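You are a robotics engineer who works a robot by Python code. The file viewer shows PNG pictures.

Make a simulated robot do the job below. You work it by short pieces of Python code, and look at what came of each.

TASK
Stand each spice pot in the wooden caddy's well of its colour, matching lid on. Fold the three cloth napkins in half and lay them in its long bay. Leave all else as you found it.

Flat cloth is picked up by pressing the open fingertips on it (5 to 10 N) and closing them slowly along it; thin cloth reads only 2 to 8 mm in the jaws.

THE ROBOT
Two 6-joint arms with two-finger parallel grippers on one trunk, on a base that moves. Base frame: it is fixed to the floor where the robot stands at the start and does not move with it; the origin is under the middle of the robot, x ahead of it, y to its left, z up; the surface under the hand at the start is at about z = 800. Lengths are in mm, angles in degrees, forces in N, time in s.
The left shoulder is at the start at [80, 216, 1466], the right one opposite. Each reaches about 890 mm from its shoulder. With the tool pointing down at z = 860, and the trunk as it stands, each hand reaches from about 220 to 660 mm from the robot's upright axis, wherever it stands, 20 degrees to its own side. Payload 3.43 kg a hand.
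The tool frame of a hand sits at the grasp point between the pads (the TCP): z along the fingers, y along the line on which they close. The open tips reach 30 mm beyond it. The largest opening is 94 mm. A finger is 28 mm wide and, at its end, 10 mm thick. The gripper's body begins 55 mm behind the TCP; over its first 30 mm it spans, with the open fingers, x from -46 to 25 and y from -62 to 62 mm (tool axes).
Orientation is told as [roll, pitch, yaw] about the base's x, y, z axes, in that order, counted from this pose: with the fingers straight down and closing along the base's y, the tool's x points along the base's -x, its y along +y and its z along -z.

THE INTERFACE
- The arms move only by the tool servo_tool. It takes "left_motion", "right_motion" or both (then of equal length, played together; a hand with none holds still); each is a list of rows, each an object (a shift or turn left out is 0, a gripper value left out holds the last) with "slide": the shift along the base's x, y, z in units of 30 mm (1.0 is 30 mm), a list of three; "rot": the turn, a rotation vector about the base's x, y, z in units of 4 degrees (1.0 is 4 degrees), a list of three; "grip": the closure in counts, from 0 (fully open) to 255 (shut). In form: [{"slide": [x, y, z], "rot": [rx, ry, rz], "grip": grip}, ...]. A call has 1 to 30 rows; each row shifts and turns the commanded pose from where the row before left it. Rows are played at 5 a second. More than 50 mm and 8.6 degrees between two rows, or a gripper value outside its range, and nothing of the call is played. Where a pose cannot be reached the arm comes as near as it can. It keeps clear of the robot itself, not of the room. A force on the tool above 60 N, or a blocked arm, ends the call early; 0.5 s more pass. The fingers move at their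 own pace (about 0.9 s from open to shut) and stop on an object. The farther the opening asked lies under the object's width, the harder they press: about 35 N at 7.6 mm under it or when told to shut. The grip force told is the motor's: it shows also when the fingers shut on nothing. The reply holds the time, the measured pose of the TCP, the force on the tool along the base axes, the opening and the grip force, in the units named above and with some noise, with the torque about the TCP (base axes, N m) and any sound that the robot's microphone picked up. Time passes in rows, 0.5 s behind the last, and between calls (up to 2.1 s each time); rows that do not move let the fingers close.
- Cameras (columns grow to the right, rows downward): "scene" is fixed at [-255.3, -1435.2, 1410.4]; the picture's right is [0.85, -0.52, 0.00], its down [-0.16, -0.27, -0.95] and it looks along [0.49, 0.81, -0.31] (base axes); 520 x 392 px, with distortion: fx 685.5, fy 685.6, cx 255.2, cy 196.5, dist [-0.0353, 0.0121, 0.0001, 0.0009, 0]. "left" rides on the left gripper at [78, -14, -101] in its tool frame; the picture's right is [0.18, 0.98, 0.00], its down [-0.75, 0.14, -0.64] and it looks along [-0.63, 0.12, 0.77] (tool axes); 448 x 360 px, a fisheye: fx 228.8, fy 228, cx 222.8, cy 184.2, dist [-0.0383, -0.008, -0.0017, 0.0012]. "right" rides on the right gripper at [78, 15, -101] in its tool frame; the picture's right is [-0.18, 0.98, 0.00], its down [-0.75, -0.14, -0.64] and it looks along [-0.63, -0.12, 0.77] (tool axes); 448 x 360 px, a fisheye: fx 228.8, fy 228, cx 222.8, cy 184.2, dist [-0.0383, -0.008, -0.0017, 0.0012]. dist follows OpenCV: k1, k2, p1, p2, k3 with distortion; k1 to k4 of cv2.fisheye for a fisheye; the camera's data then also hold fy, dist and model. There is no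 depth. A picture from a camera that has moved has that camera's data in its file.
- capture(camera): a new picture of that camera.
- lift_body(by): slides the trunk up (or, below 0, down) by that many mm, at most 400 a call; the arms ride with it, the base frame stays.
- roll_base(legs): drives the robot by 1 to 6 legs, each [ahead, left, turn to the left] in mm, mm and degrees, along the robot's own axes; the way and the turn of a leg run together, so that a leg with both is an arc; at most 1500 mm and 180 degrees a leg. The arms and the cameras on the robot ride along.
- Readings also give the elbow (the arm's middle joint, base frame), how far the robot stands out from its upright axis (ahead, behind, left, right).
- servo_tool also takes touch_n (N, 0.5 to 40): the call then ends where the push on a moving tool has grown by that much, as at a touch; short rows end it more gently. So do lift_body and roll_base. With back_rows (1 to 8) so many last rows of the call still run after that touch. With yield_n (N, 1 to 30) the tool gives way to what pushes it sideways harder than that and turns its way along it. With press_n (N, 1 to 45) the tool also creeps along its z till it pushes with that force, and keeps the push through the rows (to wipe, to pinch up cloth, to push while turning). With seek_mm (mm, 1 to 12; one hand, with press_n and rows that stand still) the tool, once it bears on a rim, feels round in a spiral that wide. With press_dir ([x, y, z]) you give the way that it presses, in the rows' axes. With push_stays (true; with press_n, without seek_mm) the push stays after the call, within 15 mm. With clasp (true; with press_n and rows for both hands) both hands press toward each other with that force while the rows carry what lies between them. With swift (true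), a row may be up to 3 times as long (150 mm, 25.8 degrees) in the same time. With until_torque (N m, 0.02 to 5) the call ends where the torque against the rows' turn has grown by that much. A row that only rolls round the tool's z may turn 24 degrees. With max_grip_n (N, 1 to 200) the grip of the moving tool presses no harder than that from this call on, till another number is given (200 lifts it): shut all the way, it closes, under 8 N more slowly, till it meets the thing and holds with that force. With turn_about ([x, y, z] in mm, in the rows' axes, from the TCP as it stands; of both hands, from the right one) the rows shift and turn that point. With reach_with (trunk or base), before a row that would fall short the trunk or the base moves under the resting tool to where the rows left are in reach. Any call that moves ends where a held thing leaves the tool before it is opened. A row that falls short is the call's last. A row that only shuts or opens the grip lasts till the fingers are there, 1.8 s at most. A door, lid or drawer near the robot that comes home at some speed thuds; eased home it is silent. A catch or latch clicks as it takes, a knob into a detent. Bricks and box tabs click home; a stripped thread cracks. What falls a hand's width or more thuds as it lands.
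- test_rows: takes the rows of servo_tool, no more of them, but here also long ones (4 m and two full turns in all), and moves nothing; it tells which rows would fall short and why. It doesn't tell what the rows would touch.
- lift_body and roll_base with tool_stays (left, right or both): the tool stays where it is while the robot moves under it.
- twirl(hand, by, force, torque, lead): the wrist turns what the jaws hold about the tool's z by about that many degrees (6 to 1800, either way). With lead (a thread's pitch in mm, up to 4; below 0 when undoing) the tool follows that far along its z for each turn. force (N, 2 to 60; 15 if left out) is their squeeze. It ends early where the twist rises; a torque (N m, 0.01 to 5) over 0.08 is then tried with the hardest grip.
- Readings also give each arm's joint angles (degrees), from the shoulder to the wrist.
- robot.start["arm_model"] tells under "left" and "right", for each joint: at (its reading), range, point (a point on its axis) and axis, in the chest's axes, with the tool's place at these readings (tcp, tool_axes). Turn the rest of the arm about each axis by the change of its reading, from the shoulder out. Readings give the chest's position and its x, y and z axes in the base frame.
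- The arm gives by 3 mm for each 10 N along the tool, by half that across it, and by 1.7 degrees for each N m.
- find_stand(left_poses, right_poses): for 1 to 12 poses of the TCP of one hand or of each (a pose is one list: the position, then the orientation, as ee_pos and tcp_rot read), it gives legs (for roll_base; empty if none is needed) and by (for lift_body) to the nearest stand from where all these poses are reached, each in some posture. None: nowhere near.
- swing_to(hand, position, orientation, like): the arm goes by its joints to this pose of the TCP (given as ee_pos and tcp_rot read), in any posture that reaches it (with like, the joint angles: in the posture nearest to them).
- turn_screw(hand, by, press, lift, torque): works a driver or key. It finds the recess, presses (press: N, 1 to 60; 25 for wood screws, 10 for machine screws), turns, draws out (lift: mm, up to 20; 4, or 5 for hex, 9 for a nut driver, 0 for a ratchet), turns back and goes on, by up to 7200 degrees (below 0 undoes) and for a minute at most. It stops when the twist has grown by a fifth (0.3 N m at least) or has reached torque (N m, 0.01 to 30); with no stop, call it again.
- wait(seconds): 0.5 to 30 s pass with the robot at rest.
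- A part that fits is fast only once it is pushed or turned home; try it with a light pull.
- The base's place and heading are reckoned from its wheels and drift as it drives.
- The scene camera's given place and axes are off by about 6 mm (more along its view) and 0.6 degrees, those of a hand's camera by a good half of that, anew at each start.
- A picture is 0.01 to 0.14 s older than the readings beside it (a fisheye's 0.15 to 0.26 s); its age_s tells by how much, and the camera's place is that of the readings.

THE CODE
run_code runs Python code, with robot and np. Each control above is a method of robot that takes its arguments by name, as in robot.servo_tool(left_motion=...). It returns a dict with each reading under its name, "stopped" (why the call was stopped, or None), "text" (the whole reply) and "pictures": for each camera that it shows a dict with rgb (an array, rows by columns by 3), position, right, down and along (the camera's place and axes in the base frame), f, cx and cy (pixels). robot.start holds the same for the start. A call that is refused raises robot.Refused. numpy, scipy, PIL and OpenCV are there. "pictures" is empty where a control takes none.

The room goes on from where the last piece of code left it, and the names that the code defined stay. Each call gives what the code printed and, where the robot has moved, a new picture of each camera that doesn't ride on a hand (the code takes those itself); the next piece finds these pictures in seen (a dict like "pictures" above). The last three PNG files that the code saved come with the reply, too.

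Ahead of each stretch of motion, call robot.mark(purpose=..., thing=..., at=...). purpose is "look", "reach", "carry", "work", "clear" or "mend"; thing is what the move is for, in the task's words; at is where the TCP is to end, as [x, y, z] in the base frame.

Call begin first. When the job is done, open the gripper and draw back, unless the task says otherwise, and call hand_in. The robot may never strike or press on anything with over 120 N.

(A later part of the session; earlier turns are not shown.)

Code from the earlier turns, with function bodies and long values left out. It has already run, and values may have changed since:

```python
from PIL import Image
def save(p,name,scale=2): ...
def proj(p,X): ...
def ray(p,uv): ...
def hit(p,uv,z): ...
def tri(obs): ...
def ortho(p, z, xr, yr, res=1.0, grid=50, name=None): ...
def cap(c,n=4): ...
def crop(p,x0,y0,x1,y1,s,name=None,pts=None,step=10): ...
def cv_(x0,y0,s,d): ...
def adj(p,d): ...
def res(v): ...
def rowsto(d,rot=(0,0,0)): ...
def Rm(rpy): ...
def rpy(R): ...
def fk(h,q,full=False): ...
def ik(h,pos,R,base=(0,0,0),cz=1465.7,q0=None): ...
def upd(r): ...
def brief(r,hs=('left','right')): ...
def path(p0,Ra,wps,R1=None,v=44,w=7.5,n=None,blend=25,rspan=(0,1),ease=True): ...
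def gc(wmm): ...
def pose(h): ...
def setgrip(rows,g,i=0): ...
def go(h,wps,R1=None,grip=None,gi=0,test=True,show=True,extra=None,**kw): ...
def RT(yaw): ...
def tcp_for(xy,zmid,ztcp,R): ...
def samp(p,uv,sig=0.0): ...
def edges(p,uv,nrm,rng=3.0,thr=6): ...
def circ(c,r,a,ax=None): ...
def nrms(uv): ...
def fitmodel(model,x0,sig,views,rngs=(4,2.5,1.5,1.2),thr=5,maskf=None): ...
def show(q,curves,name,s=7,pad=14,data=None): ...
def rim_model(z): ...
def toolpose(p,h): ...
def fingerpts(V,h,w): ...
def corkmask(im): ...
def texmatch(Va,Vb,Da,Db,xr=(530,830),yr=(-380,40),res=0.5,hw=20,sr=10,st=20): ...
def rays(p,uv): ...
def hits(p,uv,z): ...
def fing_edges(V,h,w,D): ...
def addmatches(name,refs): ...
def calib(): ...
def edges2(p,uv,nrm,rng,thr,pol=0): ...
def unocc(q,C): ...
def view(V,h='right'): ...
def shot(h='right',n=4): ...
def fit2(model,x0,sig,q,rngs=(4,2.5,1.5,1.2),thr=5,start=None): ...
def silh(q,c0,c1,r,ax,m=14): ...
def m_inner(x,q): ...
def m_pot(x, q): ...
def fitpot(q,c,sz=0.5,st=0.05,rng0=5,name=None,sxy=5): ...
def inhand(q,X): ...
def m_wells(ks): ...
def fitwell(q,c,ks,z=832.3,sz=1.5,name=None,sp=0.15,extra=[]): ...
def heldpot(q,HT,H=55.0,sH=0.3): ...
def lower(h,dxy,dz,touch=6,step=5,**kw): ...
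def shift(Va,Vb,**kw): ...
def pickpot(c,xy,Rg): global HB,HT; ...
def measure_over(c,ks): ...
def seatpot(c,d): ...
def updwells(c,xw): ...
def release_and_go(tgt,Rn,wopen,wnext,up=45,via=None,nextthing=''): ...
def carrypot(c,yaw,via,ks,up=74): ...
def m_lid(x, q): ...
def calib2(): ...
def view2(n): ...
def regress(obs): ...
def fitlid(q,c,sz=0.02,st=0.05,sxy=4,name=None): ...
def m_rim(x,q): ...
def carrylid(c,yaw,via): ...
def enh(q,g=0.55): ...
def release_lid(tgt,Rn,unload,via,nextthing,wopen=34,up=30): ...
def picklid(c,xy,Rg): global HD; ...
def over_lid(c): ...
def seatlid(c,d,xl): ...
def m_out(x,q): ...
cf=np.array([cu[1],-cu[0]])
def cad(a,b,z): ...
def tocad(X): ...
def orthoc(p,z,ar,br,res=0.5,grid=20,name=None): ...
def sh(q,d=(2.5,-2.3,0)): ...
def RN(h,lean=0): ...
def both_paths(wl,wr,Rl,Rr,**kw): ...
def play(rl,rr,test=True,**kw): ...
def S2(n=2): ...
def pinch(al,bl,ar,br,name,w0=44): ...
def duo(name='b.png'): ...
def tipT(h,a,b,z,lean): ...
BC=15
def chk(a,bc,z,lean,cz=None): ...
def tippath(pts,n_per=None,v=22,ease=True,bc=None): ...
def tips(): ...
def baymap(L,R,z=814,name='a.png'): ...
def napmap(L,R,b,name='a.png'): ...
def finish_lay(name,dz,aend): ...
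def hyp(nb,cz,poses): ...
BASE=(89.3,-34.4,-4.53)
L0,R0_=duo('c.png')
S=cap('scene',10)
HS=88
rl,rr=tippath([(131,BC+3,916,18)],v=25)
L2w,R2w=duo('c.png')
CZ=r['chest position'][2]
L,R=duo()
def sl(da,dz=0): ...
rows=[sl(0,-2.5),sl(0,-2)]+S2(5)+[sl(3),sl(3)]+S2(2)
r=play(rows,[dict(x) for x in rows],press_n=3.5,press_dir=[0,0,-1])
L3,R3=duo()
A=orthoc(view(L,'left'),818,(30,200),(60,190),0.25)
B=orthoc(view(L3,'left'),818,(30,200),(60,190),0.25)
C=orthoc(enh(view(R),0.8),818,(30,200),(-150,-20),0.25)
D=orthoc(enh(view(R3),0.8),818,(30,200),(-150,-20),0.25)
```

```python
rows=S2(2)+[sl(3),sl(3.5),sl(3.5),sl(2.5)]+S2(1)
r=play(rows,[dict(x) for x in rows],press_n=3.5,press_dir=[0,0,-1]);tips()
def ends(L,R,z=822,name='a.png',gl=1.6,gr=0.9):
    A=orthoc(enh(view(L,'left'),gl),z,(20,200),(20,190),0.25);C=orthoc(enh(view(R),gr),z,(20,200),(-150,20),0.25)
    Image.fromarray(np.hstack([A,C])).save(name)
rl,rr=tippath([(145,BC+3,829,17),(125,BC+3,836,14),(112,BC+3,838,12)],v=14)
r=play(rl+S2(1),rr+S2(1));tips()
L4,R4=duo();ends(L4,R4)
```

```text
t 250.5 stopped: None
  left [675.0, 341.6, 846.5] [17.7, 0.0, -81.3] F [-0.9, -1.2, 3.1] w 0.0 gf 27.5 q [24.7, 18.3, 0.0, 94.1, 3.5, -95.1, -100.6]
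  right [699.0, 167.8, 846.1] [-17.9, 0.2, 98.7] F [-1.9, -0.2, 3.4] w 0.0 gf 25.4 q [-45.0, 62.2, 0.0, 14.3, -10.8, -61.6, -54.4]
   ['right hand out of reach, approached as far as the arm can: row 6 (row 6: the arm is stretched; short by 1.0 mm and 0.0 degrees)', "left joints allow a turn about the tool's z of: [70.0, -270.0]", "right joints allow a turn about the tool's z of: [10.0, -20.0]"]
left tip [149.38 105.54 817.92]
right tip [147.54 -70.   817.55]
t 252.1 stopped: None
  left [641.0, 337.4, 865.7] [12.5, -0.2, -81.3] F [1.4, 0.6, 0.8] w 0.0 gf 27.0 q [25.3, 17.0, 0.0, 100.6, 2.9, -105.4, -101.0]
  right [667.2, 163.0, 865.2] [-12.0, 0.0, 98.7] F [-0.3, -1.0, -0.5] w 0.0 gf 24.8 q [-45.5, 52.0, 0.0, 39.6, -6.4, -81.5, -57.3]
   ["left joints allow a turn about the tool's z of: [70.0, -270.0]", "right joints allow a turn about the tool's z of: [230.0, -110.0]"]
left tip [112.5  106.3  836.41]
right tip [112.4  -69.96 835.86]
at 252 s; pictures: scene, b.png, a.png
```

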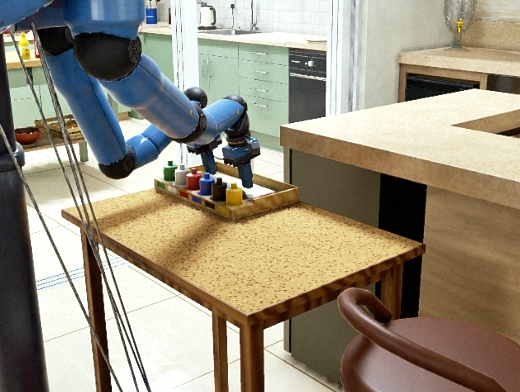

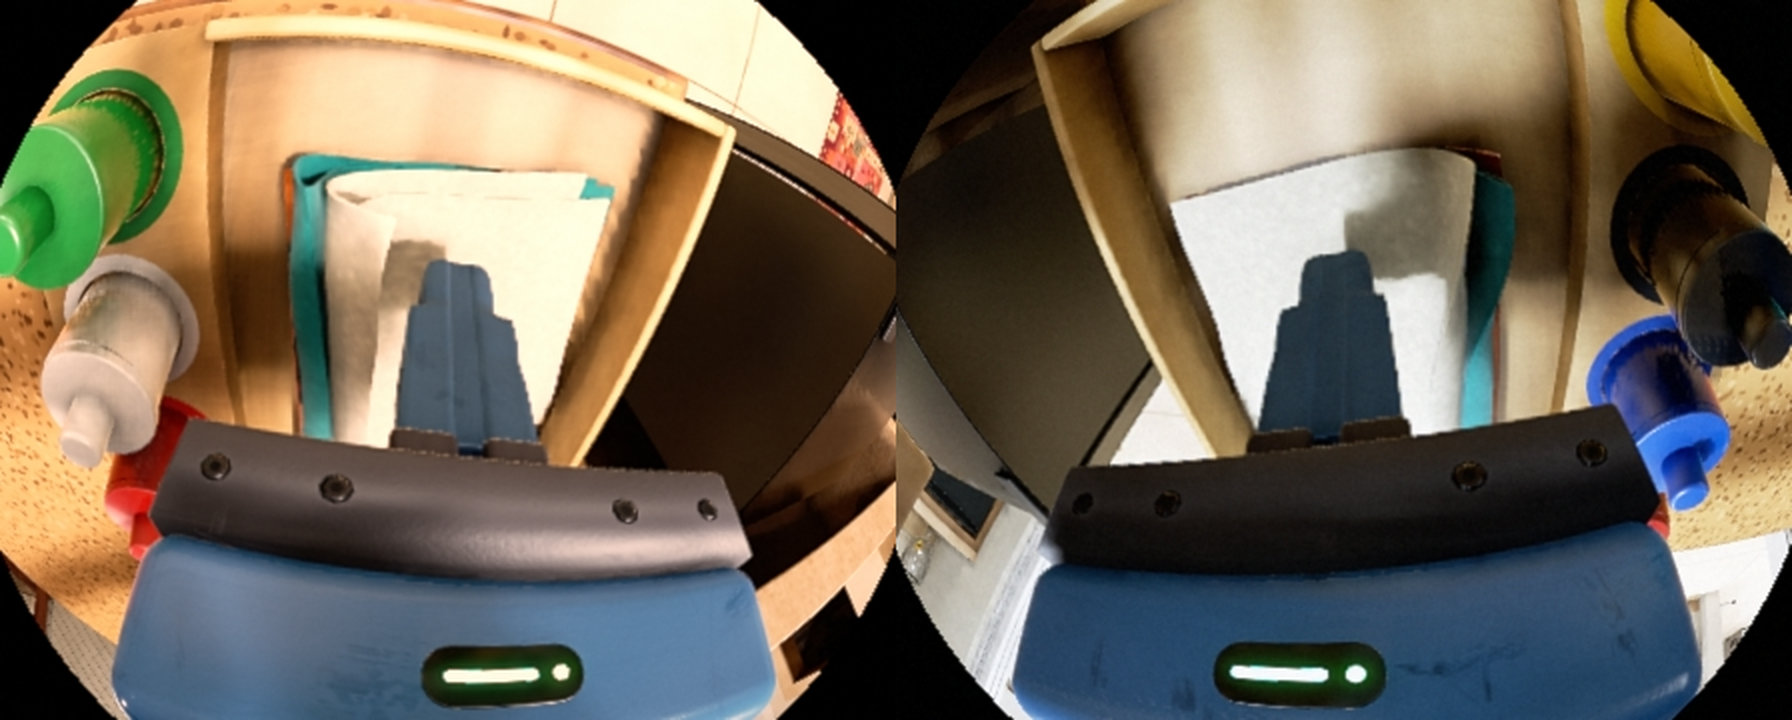

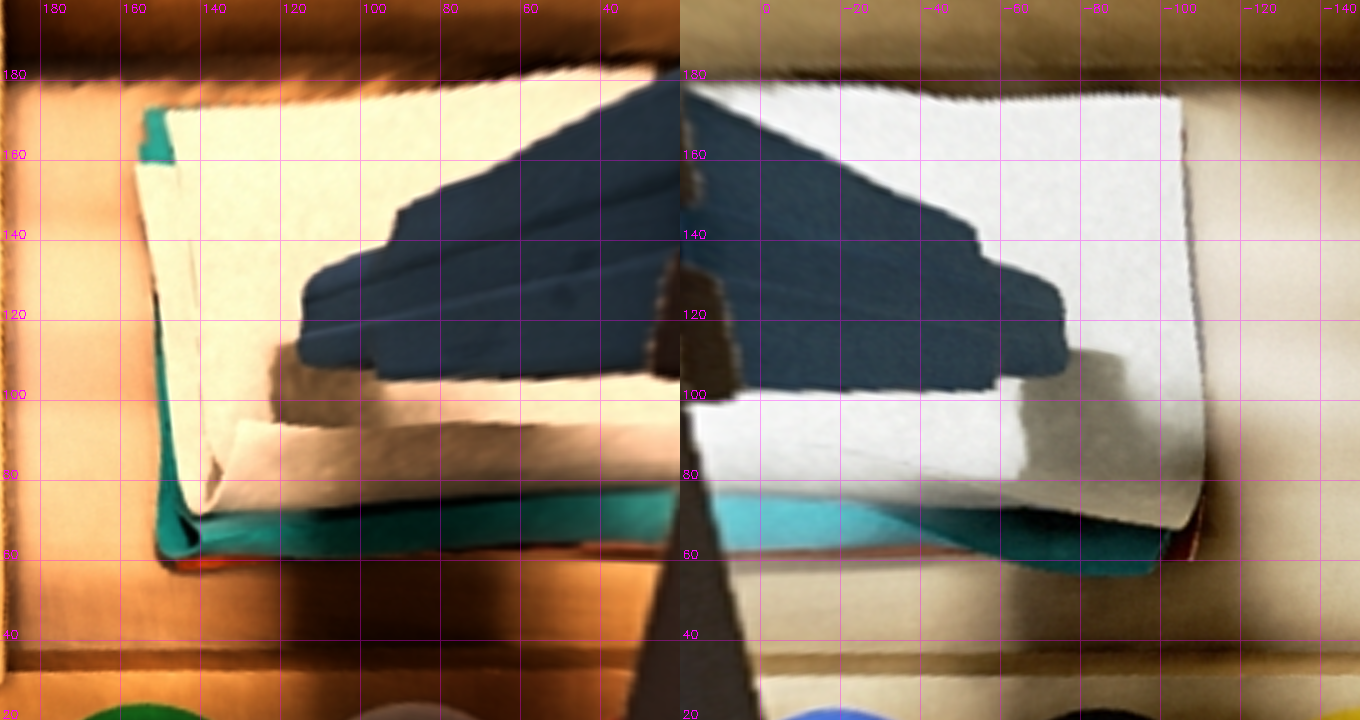

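```python
import inspect
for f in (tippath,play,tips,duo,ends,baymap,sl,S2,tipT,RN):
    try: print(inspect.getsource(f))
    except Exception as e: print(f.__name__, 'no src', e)
print(tips())
L,R=duo('d0')
```

```text
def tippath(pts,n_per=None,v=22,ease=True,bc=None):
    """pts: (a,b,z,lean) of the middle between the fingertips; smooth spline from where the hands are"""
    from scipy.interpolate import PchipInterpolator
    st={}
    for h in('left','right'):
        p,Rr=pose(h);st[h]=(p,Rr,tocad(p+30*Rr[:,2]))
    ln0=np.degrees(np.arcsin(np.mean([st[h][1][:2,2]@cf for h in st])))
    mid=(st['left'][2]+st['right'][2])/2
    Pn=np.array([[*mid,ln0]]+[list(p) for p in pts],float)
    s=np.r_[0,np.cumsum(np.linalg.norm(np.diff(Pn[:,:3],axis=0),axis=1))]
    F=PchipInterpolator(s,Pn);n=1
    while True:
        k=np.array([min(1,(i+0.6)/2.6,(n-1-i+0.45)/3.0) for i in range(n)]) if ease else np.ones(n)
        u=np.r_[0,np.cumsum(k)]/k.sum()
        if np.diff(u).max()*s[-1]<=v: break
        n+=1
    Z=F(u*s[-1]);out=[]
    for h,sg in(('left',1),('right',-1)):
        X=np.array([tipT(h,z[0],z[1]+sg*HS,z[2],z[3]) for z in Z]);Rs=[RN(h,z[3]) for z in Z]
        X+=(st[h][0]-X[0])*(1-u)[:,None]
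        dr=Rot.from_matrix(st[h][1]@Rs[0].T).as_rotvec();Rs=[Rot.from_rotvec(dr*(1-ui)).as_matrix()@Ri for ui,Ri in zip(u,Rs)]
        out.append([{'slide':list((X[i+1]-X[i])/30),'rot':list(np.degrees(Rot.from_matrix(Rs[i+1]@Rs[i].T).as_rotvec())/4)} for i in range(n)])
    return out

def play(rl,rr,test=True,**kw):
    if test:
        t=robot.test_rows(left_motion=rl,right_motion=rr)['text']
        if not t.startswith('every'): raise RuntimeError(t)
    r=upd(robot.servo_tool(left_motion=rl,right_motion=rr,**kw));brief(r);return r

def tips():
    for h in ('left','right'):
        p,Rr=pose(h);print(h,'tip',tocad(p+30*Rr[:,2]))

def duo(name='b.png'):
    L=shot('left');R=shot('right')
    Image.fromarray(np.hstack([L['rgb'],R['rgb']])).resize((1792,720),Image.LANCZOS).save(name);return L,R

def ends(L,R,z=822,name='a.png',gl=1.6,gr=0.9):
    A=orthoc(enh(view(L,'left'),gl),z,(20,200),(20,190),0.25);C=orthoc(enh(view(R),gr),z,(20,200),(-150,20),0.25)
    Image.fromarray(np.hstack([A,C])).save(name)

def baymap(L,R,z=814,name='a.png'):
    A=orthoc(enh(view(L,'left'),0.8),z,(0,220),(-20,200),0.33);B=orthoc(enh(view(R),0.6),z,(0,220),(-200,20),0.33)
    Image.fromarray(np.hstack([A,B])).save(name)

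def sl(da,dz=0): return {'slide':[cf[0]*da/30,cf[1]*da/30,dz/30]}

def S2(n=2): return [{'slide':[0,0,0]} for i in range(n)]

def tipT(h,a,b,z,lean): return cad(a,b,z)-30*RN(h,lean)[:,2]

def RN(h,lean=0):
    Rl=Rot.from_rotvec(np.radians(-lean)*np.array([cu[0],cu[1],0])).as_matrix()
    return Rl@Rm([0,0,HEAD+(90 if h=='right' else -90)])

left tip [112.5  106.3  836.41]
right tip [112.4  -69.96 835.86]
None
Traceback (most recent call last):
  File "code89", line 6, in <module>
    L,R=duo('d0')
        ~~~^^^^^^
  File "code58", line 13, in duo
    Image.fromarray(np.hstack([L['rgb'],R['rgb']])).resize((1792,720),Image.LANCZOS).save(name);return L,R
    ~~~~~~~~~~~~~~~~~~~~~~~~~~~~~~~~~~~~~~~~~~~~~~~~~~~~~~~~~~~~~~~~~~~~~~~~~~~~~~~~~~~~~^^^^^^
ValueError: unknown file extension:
at 252 s; pictures: none, as the robot has not moved
```

```python
L,R=duo('b.png')
cap('scene','s.png')
ends(L,R,845)
```

```text
Traceback (most recent call last):
  File "code90", line 2, in <module>
    cap('scene','s.png')
    ~~~^^^^^^^^^^^^^^^^^
  File "code3", line 6, in cap
    for i in range(n):
             ~~~~~^^^
TypeError: 'str' object cannot be interpreted as an integer
at 252 s; pictures: b.png
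```

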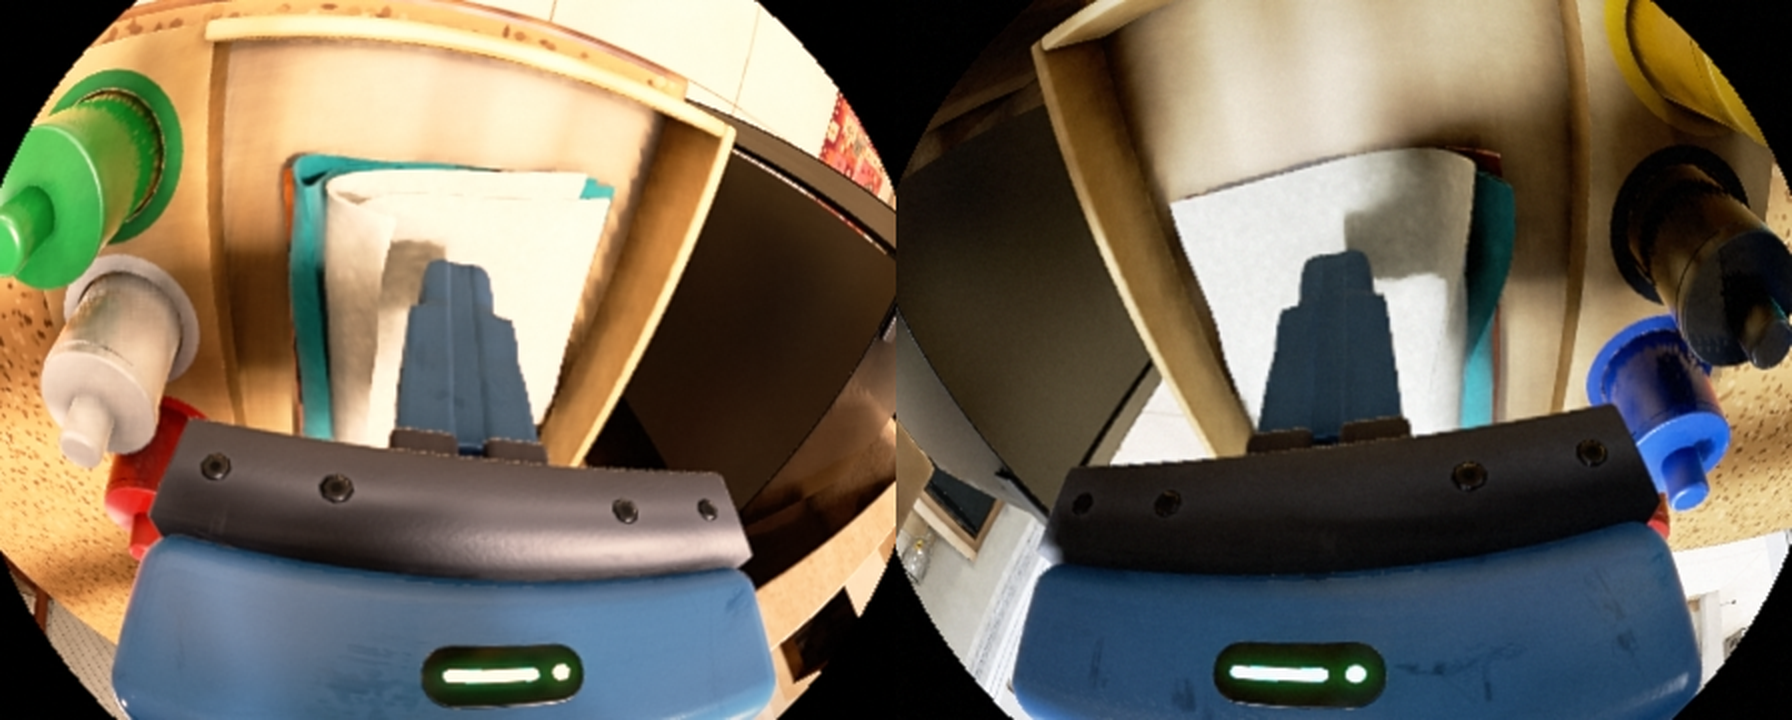

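```python
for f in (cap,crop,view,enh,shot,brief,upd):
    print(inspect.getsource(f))
S=cap('scene',4)
Image.fromarray(S['rgb']).resize((1560,1176),Image.LANCZOS).save('s.png')
A=enh(view(L,'left'),1.8)['rgb'] if isinstance(enh(view(L,'left'),1.8),dict) else None
print(type(enh(view(L,'left'),1.8)))
Image.fromarray(np.hstack([A[60:230,120:330],R['rgb'][60:230,120:330]])).resize((1680,680),Image.LANCZOS).save('a.png')
```

```text
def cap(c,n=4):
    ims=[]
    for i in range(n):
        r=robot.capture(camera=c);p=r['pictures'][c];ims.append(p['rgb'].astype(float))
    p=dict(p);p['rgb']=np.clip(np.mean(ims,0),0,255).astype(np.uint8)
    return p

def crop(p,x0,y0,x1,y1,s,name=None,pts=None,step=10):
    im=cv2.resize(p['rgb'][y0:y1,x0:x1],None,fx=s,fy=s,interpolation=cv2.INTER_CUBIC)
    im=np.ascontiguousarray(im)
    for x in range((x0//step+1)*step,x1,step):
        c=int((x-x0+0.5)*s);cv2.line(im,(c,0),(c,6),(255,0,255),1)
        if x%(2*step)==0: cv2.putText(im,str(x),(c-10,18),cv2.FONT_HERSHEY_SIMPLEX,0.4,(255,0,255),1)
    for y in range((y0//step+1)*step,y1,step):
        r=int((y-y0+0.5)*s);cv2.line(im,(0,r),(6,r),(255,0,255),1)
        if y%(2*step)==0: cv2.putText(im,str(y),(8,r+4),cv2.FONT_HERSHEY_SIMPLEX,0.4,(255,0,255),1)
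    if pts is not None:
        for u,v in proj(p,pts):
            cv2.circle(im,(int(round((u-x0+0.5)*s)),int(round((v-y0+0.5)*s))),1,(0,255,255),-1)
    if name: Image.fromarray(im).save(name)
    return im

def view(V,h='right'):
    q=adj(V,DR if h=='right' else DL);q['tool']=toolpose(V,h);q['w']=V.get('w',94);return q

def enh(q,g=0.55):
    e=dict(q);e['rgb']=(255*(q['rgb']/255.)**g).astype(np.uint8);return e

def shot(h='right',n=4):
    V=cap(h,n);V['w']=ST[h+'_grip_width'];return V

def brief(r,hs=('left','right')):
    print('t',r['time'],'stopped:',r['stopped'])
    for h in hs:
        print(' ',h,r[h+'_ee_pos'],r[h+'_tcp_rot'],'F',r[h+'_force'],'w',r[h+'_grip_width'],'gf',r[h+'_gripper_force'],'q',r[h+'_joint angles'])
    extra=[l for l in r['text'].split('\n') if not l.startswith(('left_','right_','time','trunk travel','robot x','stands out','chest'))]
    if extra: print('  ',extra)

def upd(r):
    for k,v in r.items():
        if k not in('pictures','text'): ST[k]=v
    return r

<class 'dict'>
at 252 s; pictures: s.png, a.png
```

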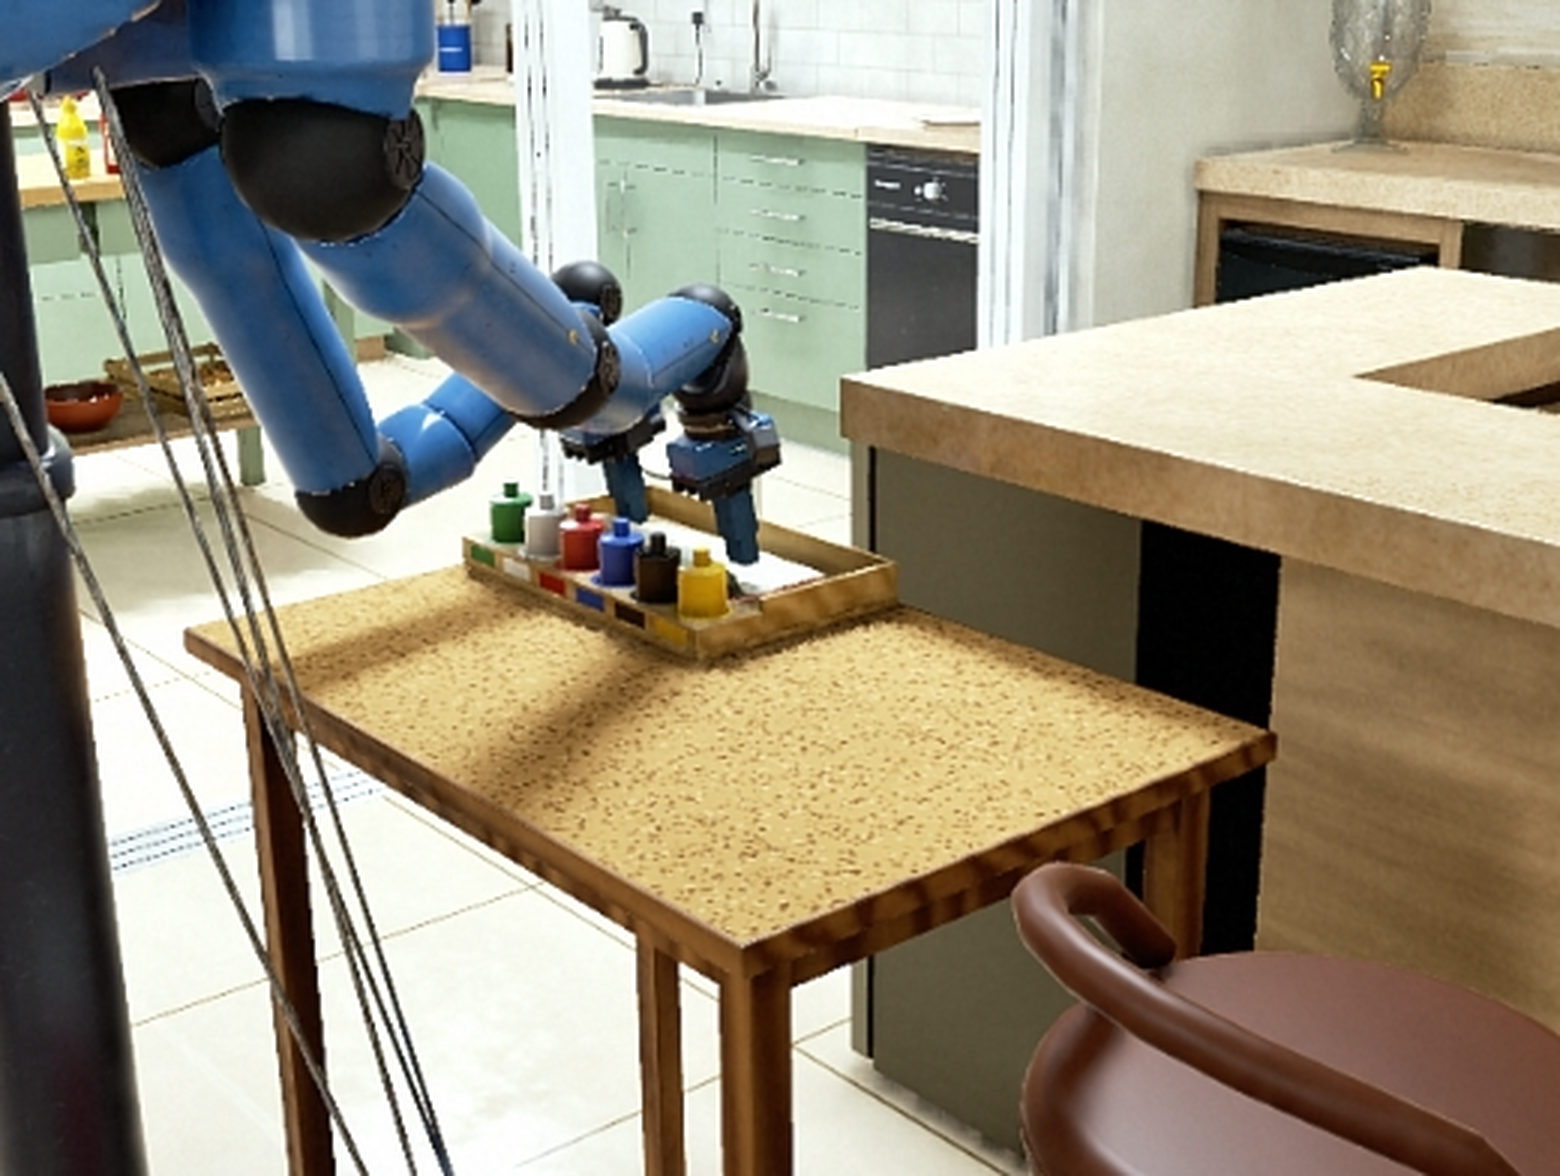

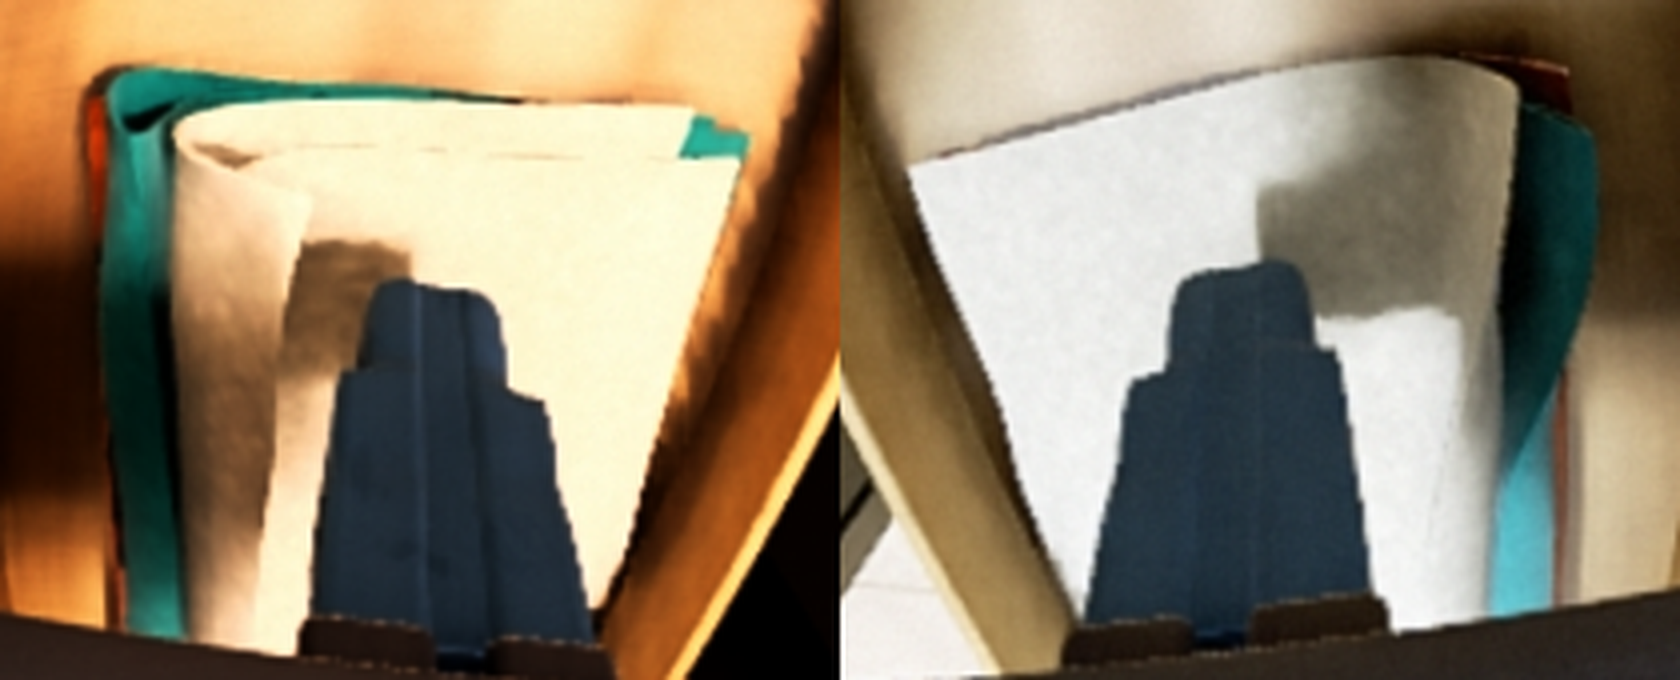

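```python
robot.mark(purpose='mend',thing='cloth napkins: smooth the raised fold down',at=list(map(float,tipT('right',64,BC+3-HS,828,8))))
rl,rr=tippath([(100,BC+3,838,11),(82,BC+3,844,9)],v=9)
print(len(rl))
play(rl,rr);tips()
def closeup(name='a.png',gl=1.8):
    L,R=duo('b.png')
    A=enh(view(L,'left'),gl)['rgb']
    Image.fromarray(np.hstack([A[60:230,120:330],R['rgb'][60:230,120:330]])).resize((1680,680),Image.LANCZOS).save(name);return L,R
L,R=closeup()
```

```text
7
t 253.7 stopped: None
  left [612.5, 332.5, 873.6] [9.0, 0.1, -81.7] F [1.6, 0.6, 0.7] w 0.0 gf 27.4 q [25.6, 15.2, 0.0, 105.2, 2.0, -111.6, -101.9]
  right [639.3, 159.3, 873.3] [-9.3, 0.0, 98.3] F [-0.2, -1.4, -1.5] w 0.0 gf 25.1 q [-46.5, 47.5, 0.0, 50.2, -5.1, -89.9, -56.7]
   ["left joints allow a turn about the tool's z of: [70.0, -270.0]", "right joints allow a turn about the tool's z of: [220.0, -110.0]"]
left tip [ 81.79 105.77 843.97]
right tip [ 82.87 -69.54 843.69]
at 254 s; pictures: scene, b.png, a.png
```

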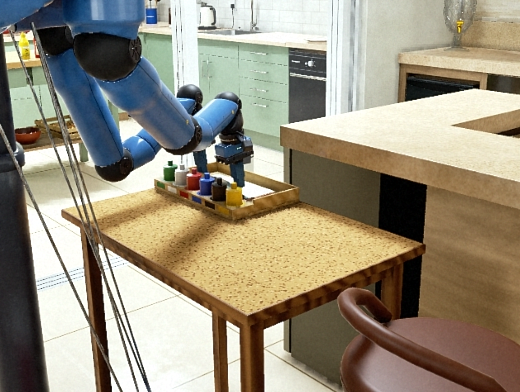

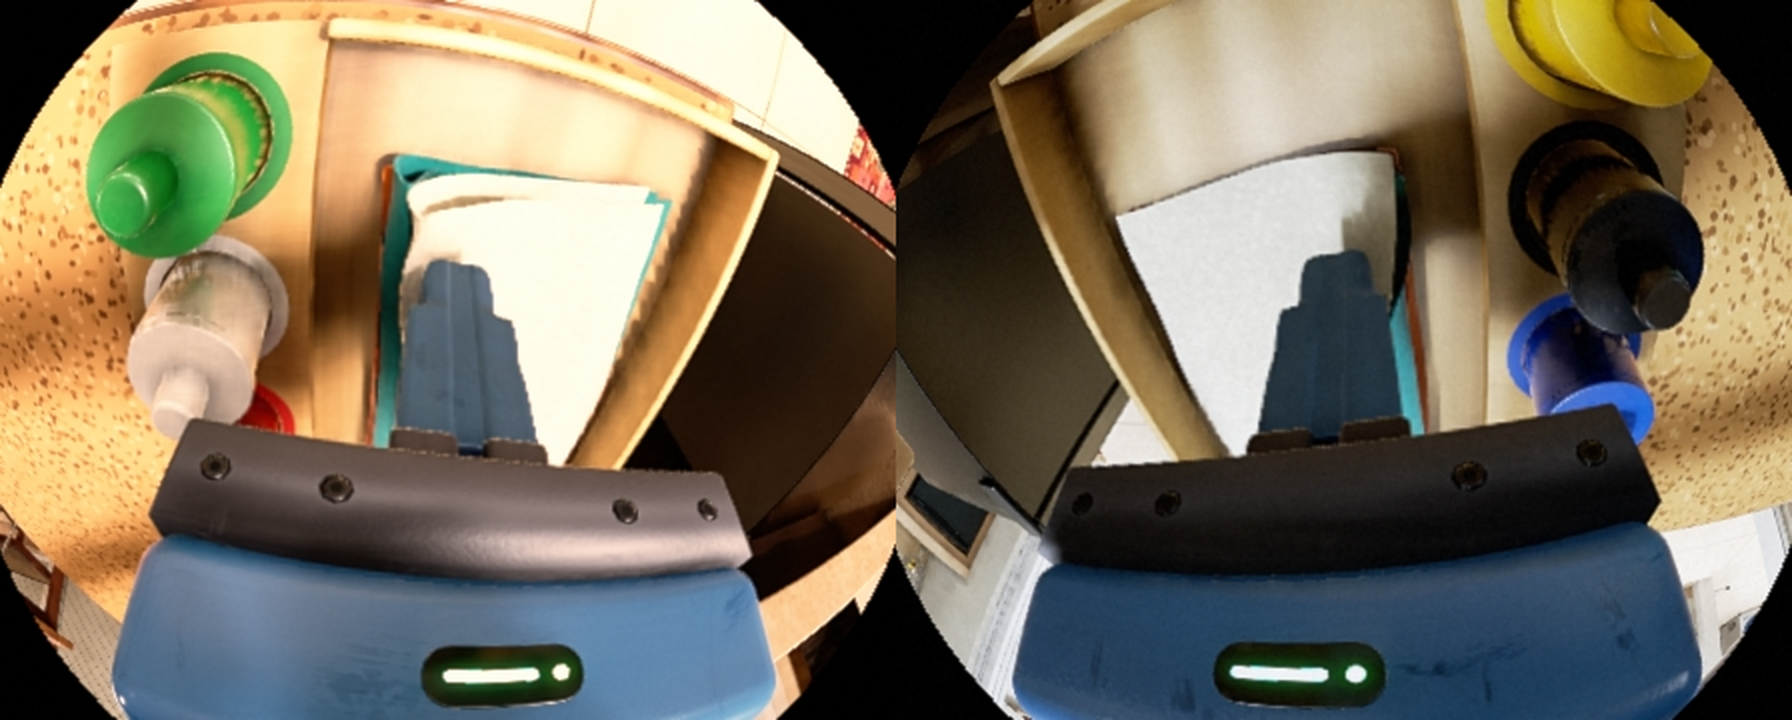

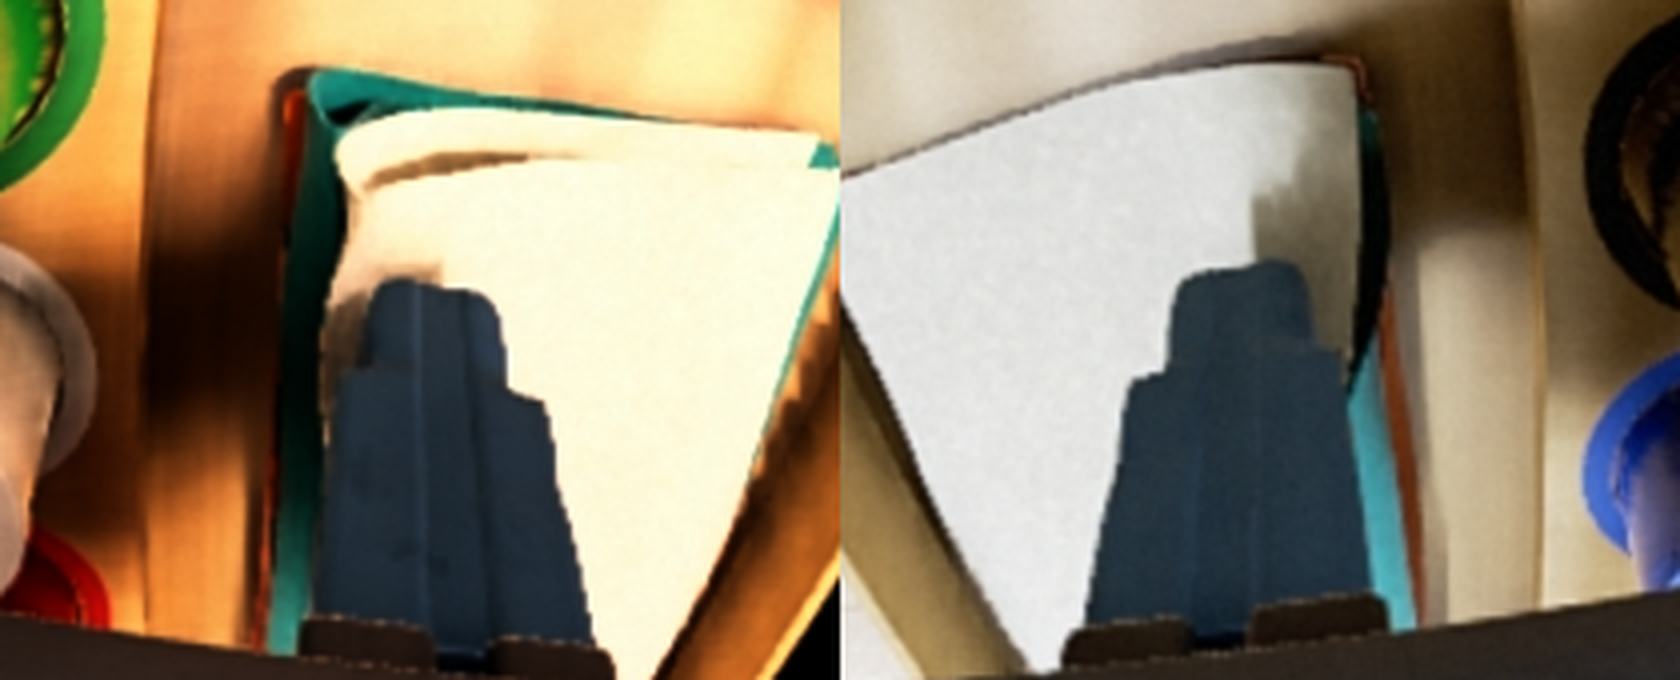

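```python
rl,rr=tippath([(70,BC+3,843,9),(62,BC+3,837,9)],v=8)
print(len(rl))
play(rl,rr);tips()
L,R=closeup()
```

```text
5
t 255.0 stopped: None
  left [593.2, 330.6, 866.0] [8.6, -0.3, -81.7] F [0.7, 0.3, 1.1] w 0.0 gf 27.6 q [26.5, 12.2, 0.0, 108.0, 2.5, -111.9, -102.6]
  right [619.4, 155.6, 866.7] [-8.6, 0.0, 98.3] F [-0.3, 0.0, -0.4] w 0.0 gf 26.0 q [-47.4, 43.7, 0.0, 56.2, -4.9, -92.8, -56.0]
   ["left joints allow a turn about the tool's z of: [70.0, -270.0]", "right joints allow a turn about the tool's z of: [220.0, -110.0]"]
left tip [ 62.21 106.54 836.34]
right tip [ 62.28 -70.26 837.04]
at 255 s; pictures: scene, b.png, a.png
```

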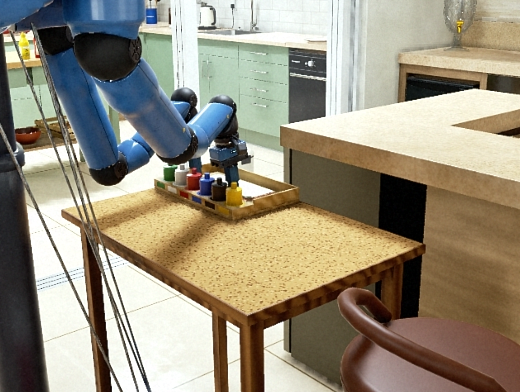

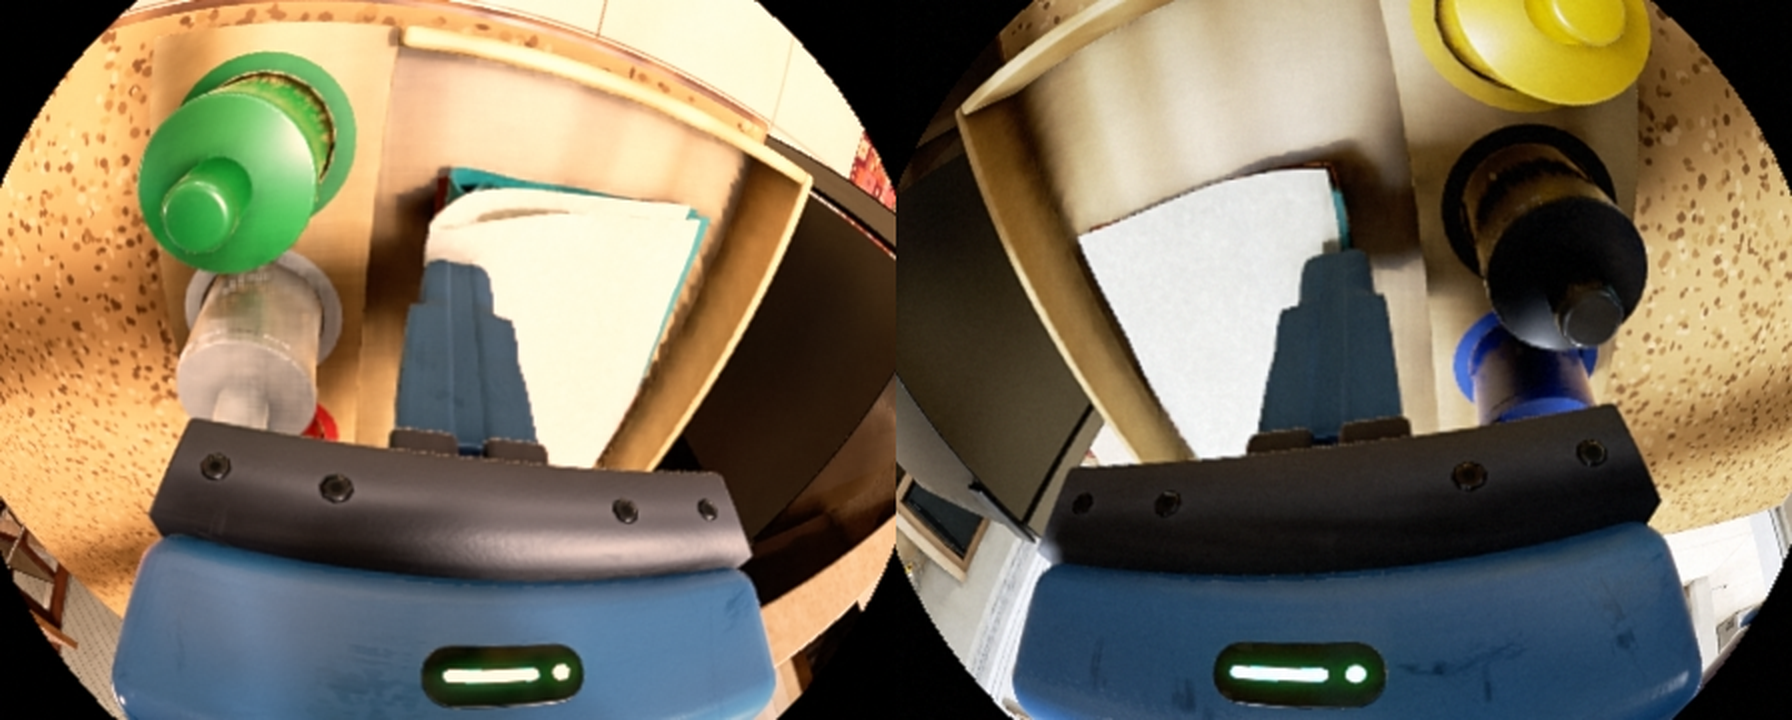

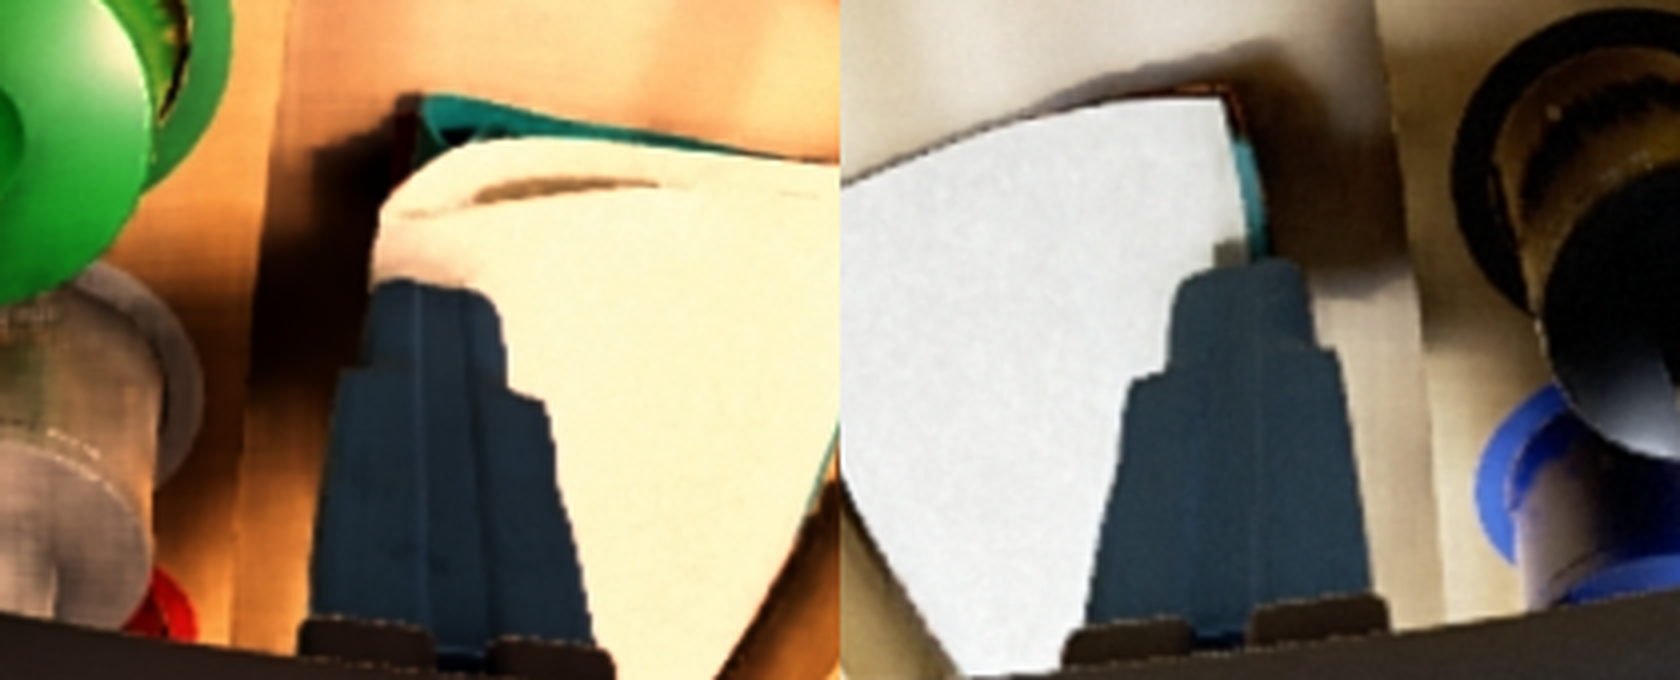

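```python
rows=[sl(-0.7,-4),sl(-0.7,-4),sl(0,-3),sl(0,-2),sl(0,-2)]
r=upd(robot.servo_tool(left_motion=rows,right_motion=rows,touch_n=6));brief(r);tips()
L,R=closeup()
```

```text
t 256.4 stopped: None
  left [591.9, 330.3, 852.4] [8.7, -0.3, -81.7] F [0.6, -0.2, 2.1] w 0.0 gf 27.2 q [26.5, 11.3, 0.0, 106.6, 2.4, -109.5, -102.7]
  right [617.5, 155.4, 852.9] [-8.6, 0.0, 98.3] F [-0.1, -1.1, 2.5] w 0.0 gf 25.0 q [-47.5, 43.4, 0.0, 54.3, -4.9, -90.6, -55.7]
   ["left joints allow a turn about the tool's z of: [70.0, -270.0]", "right joints allow a turn about the tool's z of: [220.0, -110.0]"]
left tip [ 60.94 106.43 822.75]
right tip [ 60.37 -70.17 823.24]
at 257 s; pictures: scene, b.png, a.png
```

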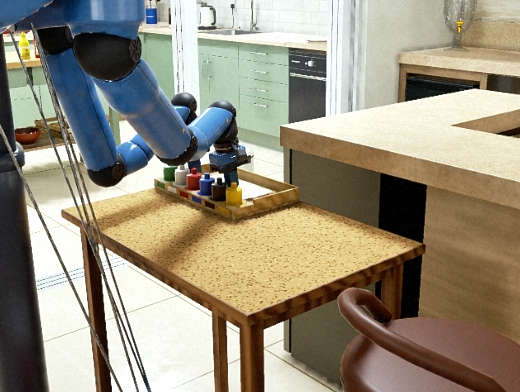

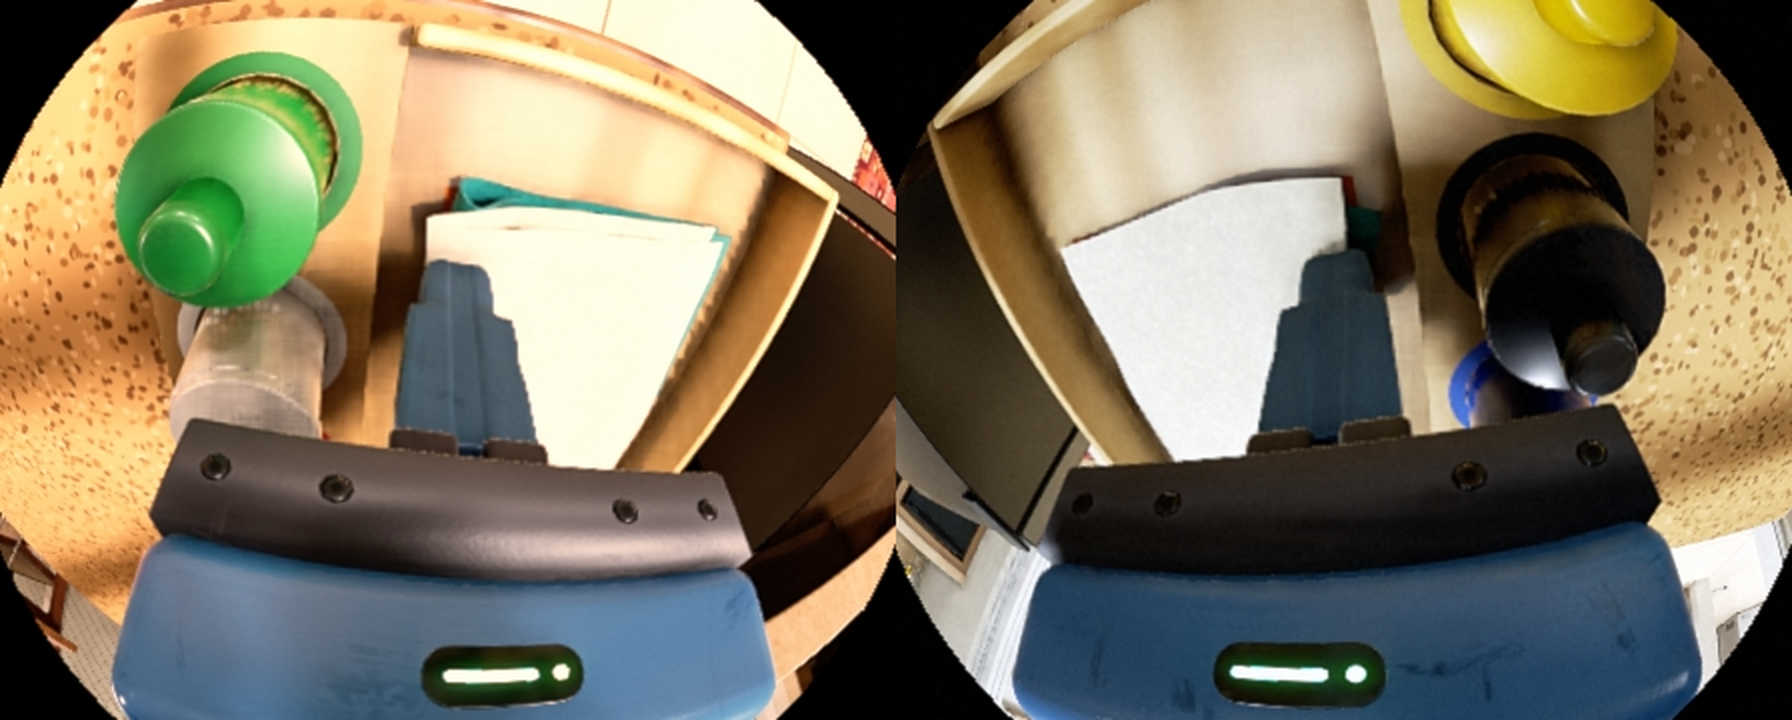

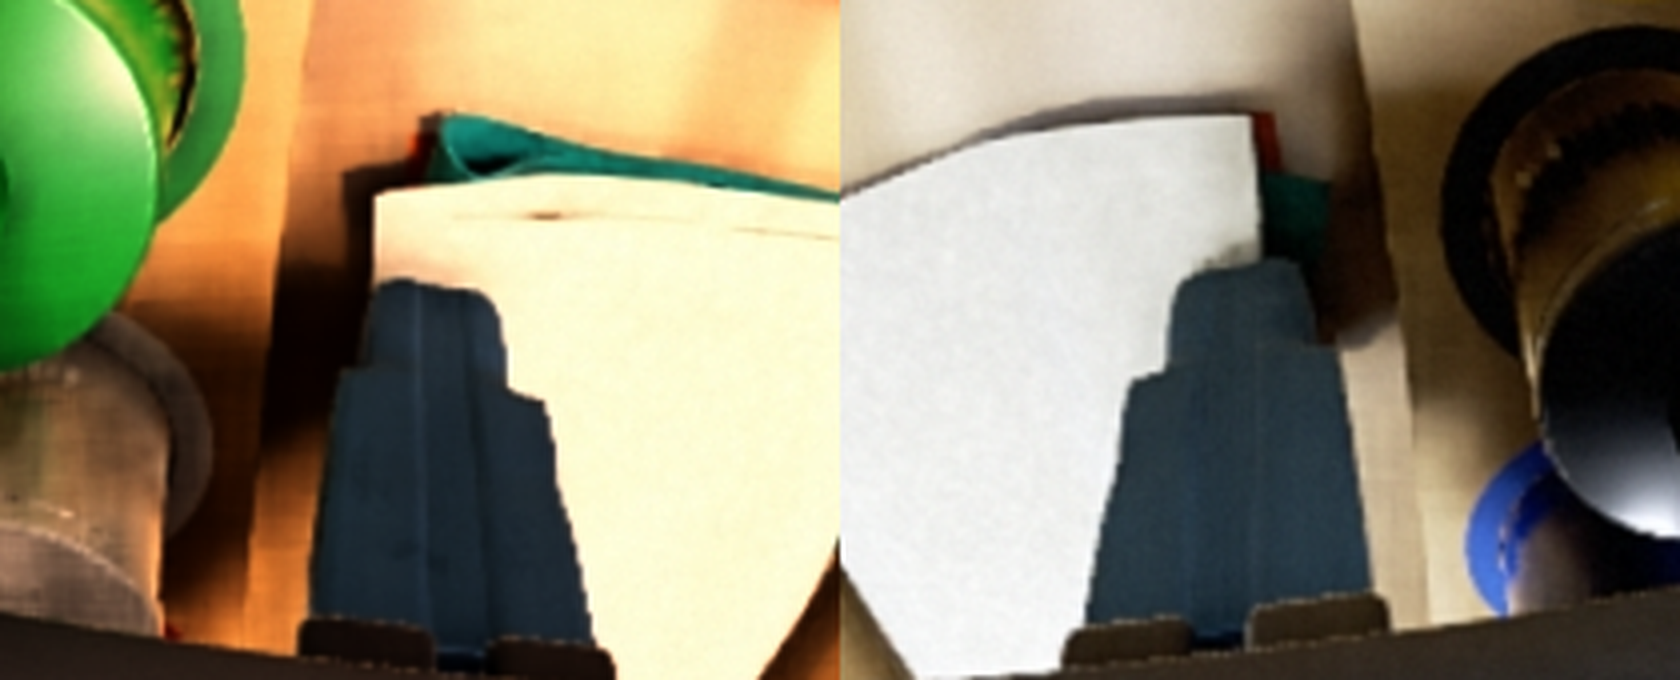

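```python
robot.mark(purpose='clear',thing='cloth napkins',at=list(map(float,tipT('right',80,BC+3-HS,870,12))))
rl,rr=tippath([(62,BC+3,838,9),(80,BC+3,870,13)],v=18)
print(len(rl))
play(rl,rr);tips()
L,R=closeup()
S=cap('scene',6);crop(S,140,140,310,230,9,'s.png');
```

```text
6
t 258.4 stopped: None
  left [609.1, 331.9, 898.5] [12.9, 0.5, -81.2] F [1.0, 0.2, -0.1] w 0.0 gf 27.2 q [25.9, 14.3, 0.0, 110.9, 2.6, -112.5, -101.4]
  right [634.6, 157.7, 898.0] [-12.8, -0.1, 98.4] F [-1.2, -1.2, -0.3] w 0.0 gf 24.6 q [-47.3, 44.4, 0.0, 60.1, -7.2, -93.7, -56.7]
   ["left joints allow a turn about the tool's z of: [70.0, -270.0]", "right joints allow a turn about the tool's z of: [230.0, -110.0]"]
left tip [ 80.34 105.94 869.26]
right tip [ 79.78 -70.37 868.75]
at 258 s; pictures: scene, b.png, a.png, s.png
```

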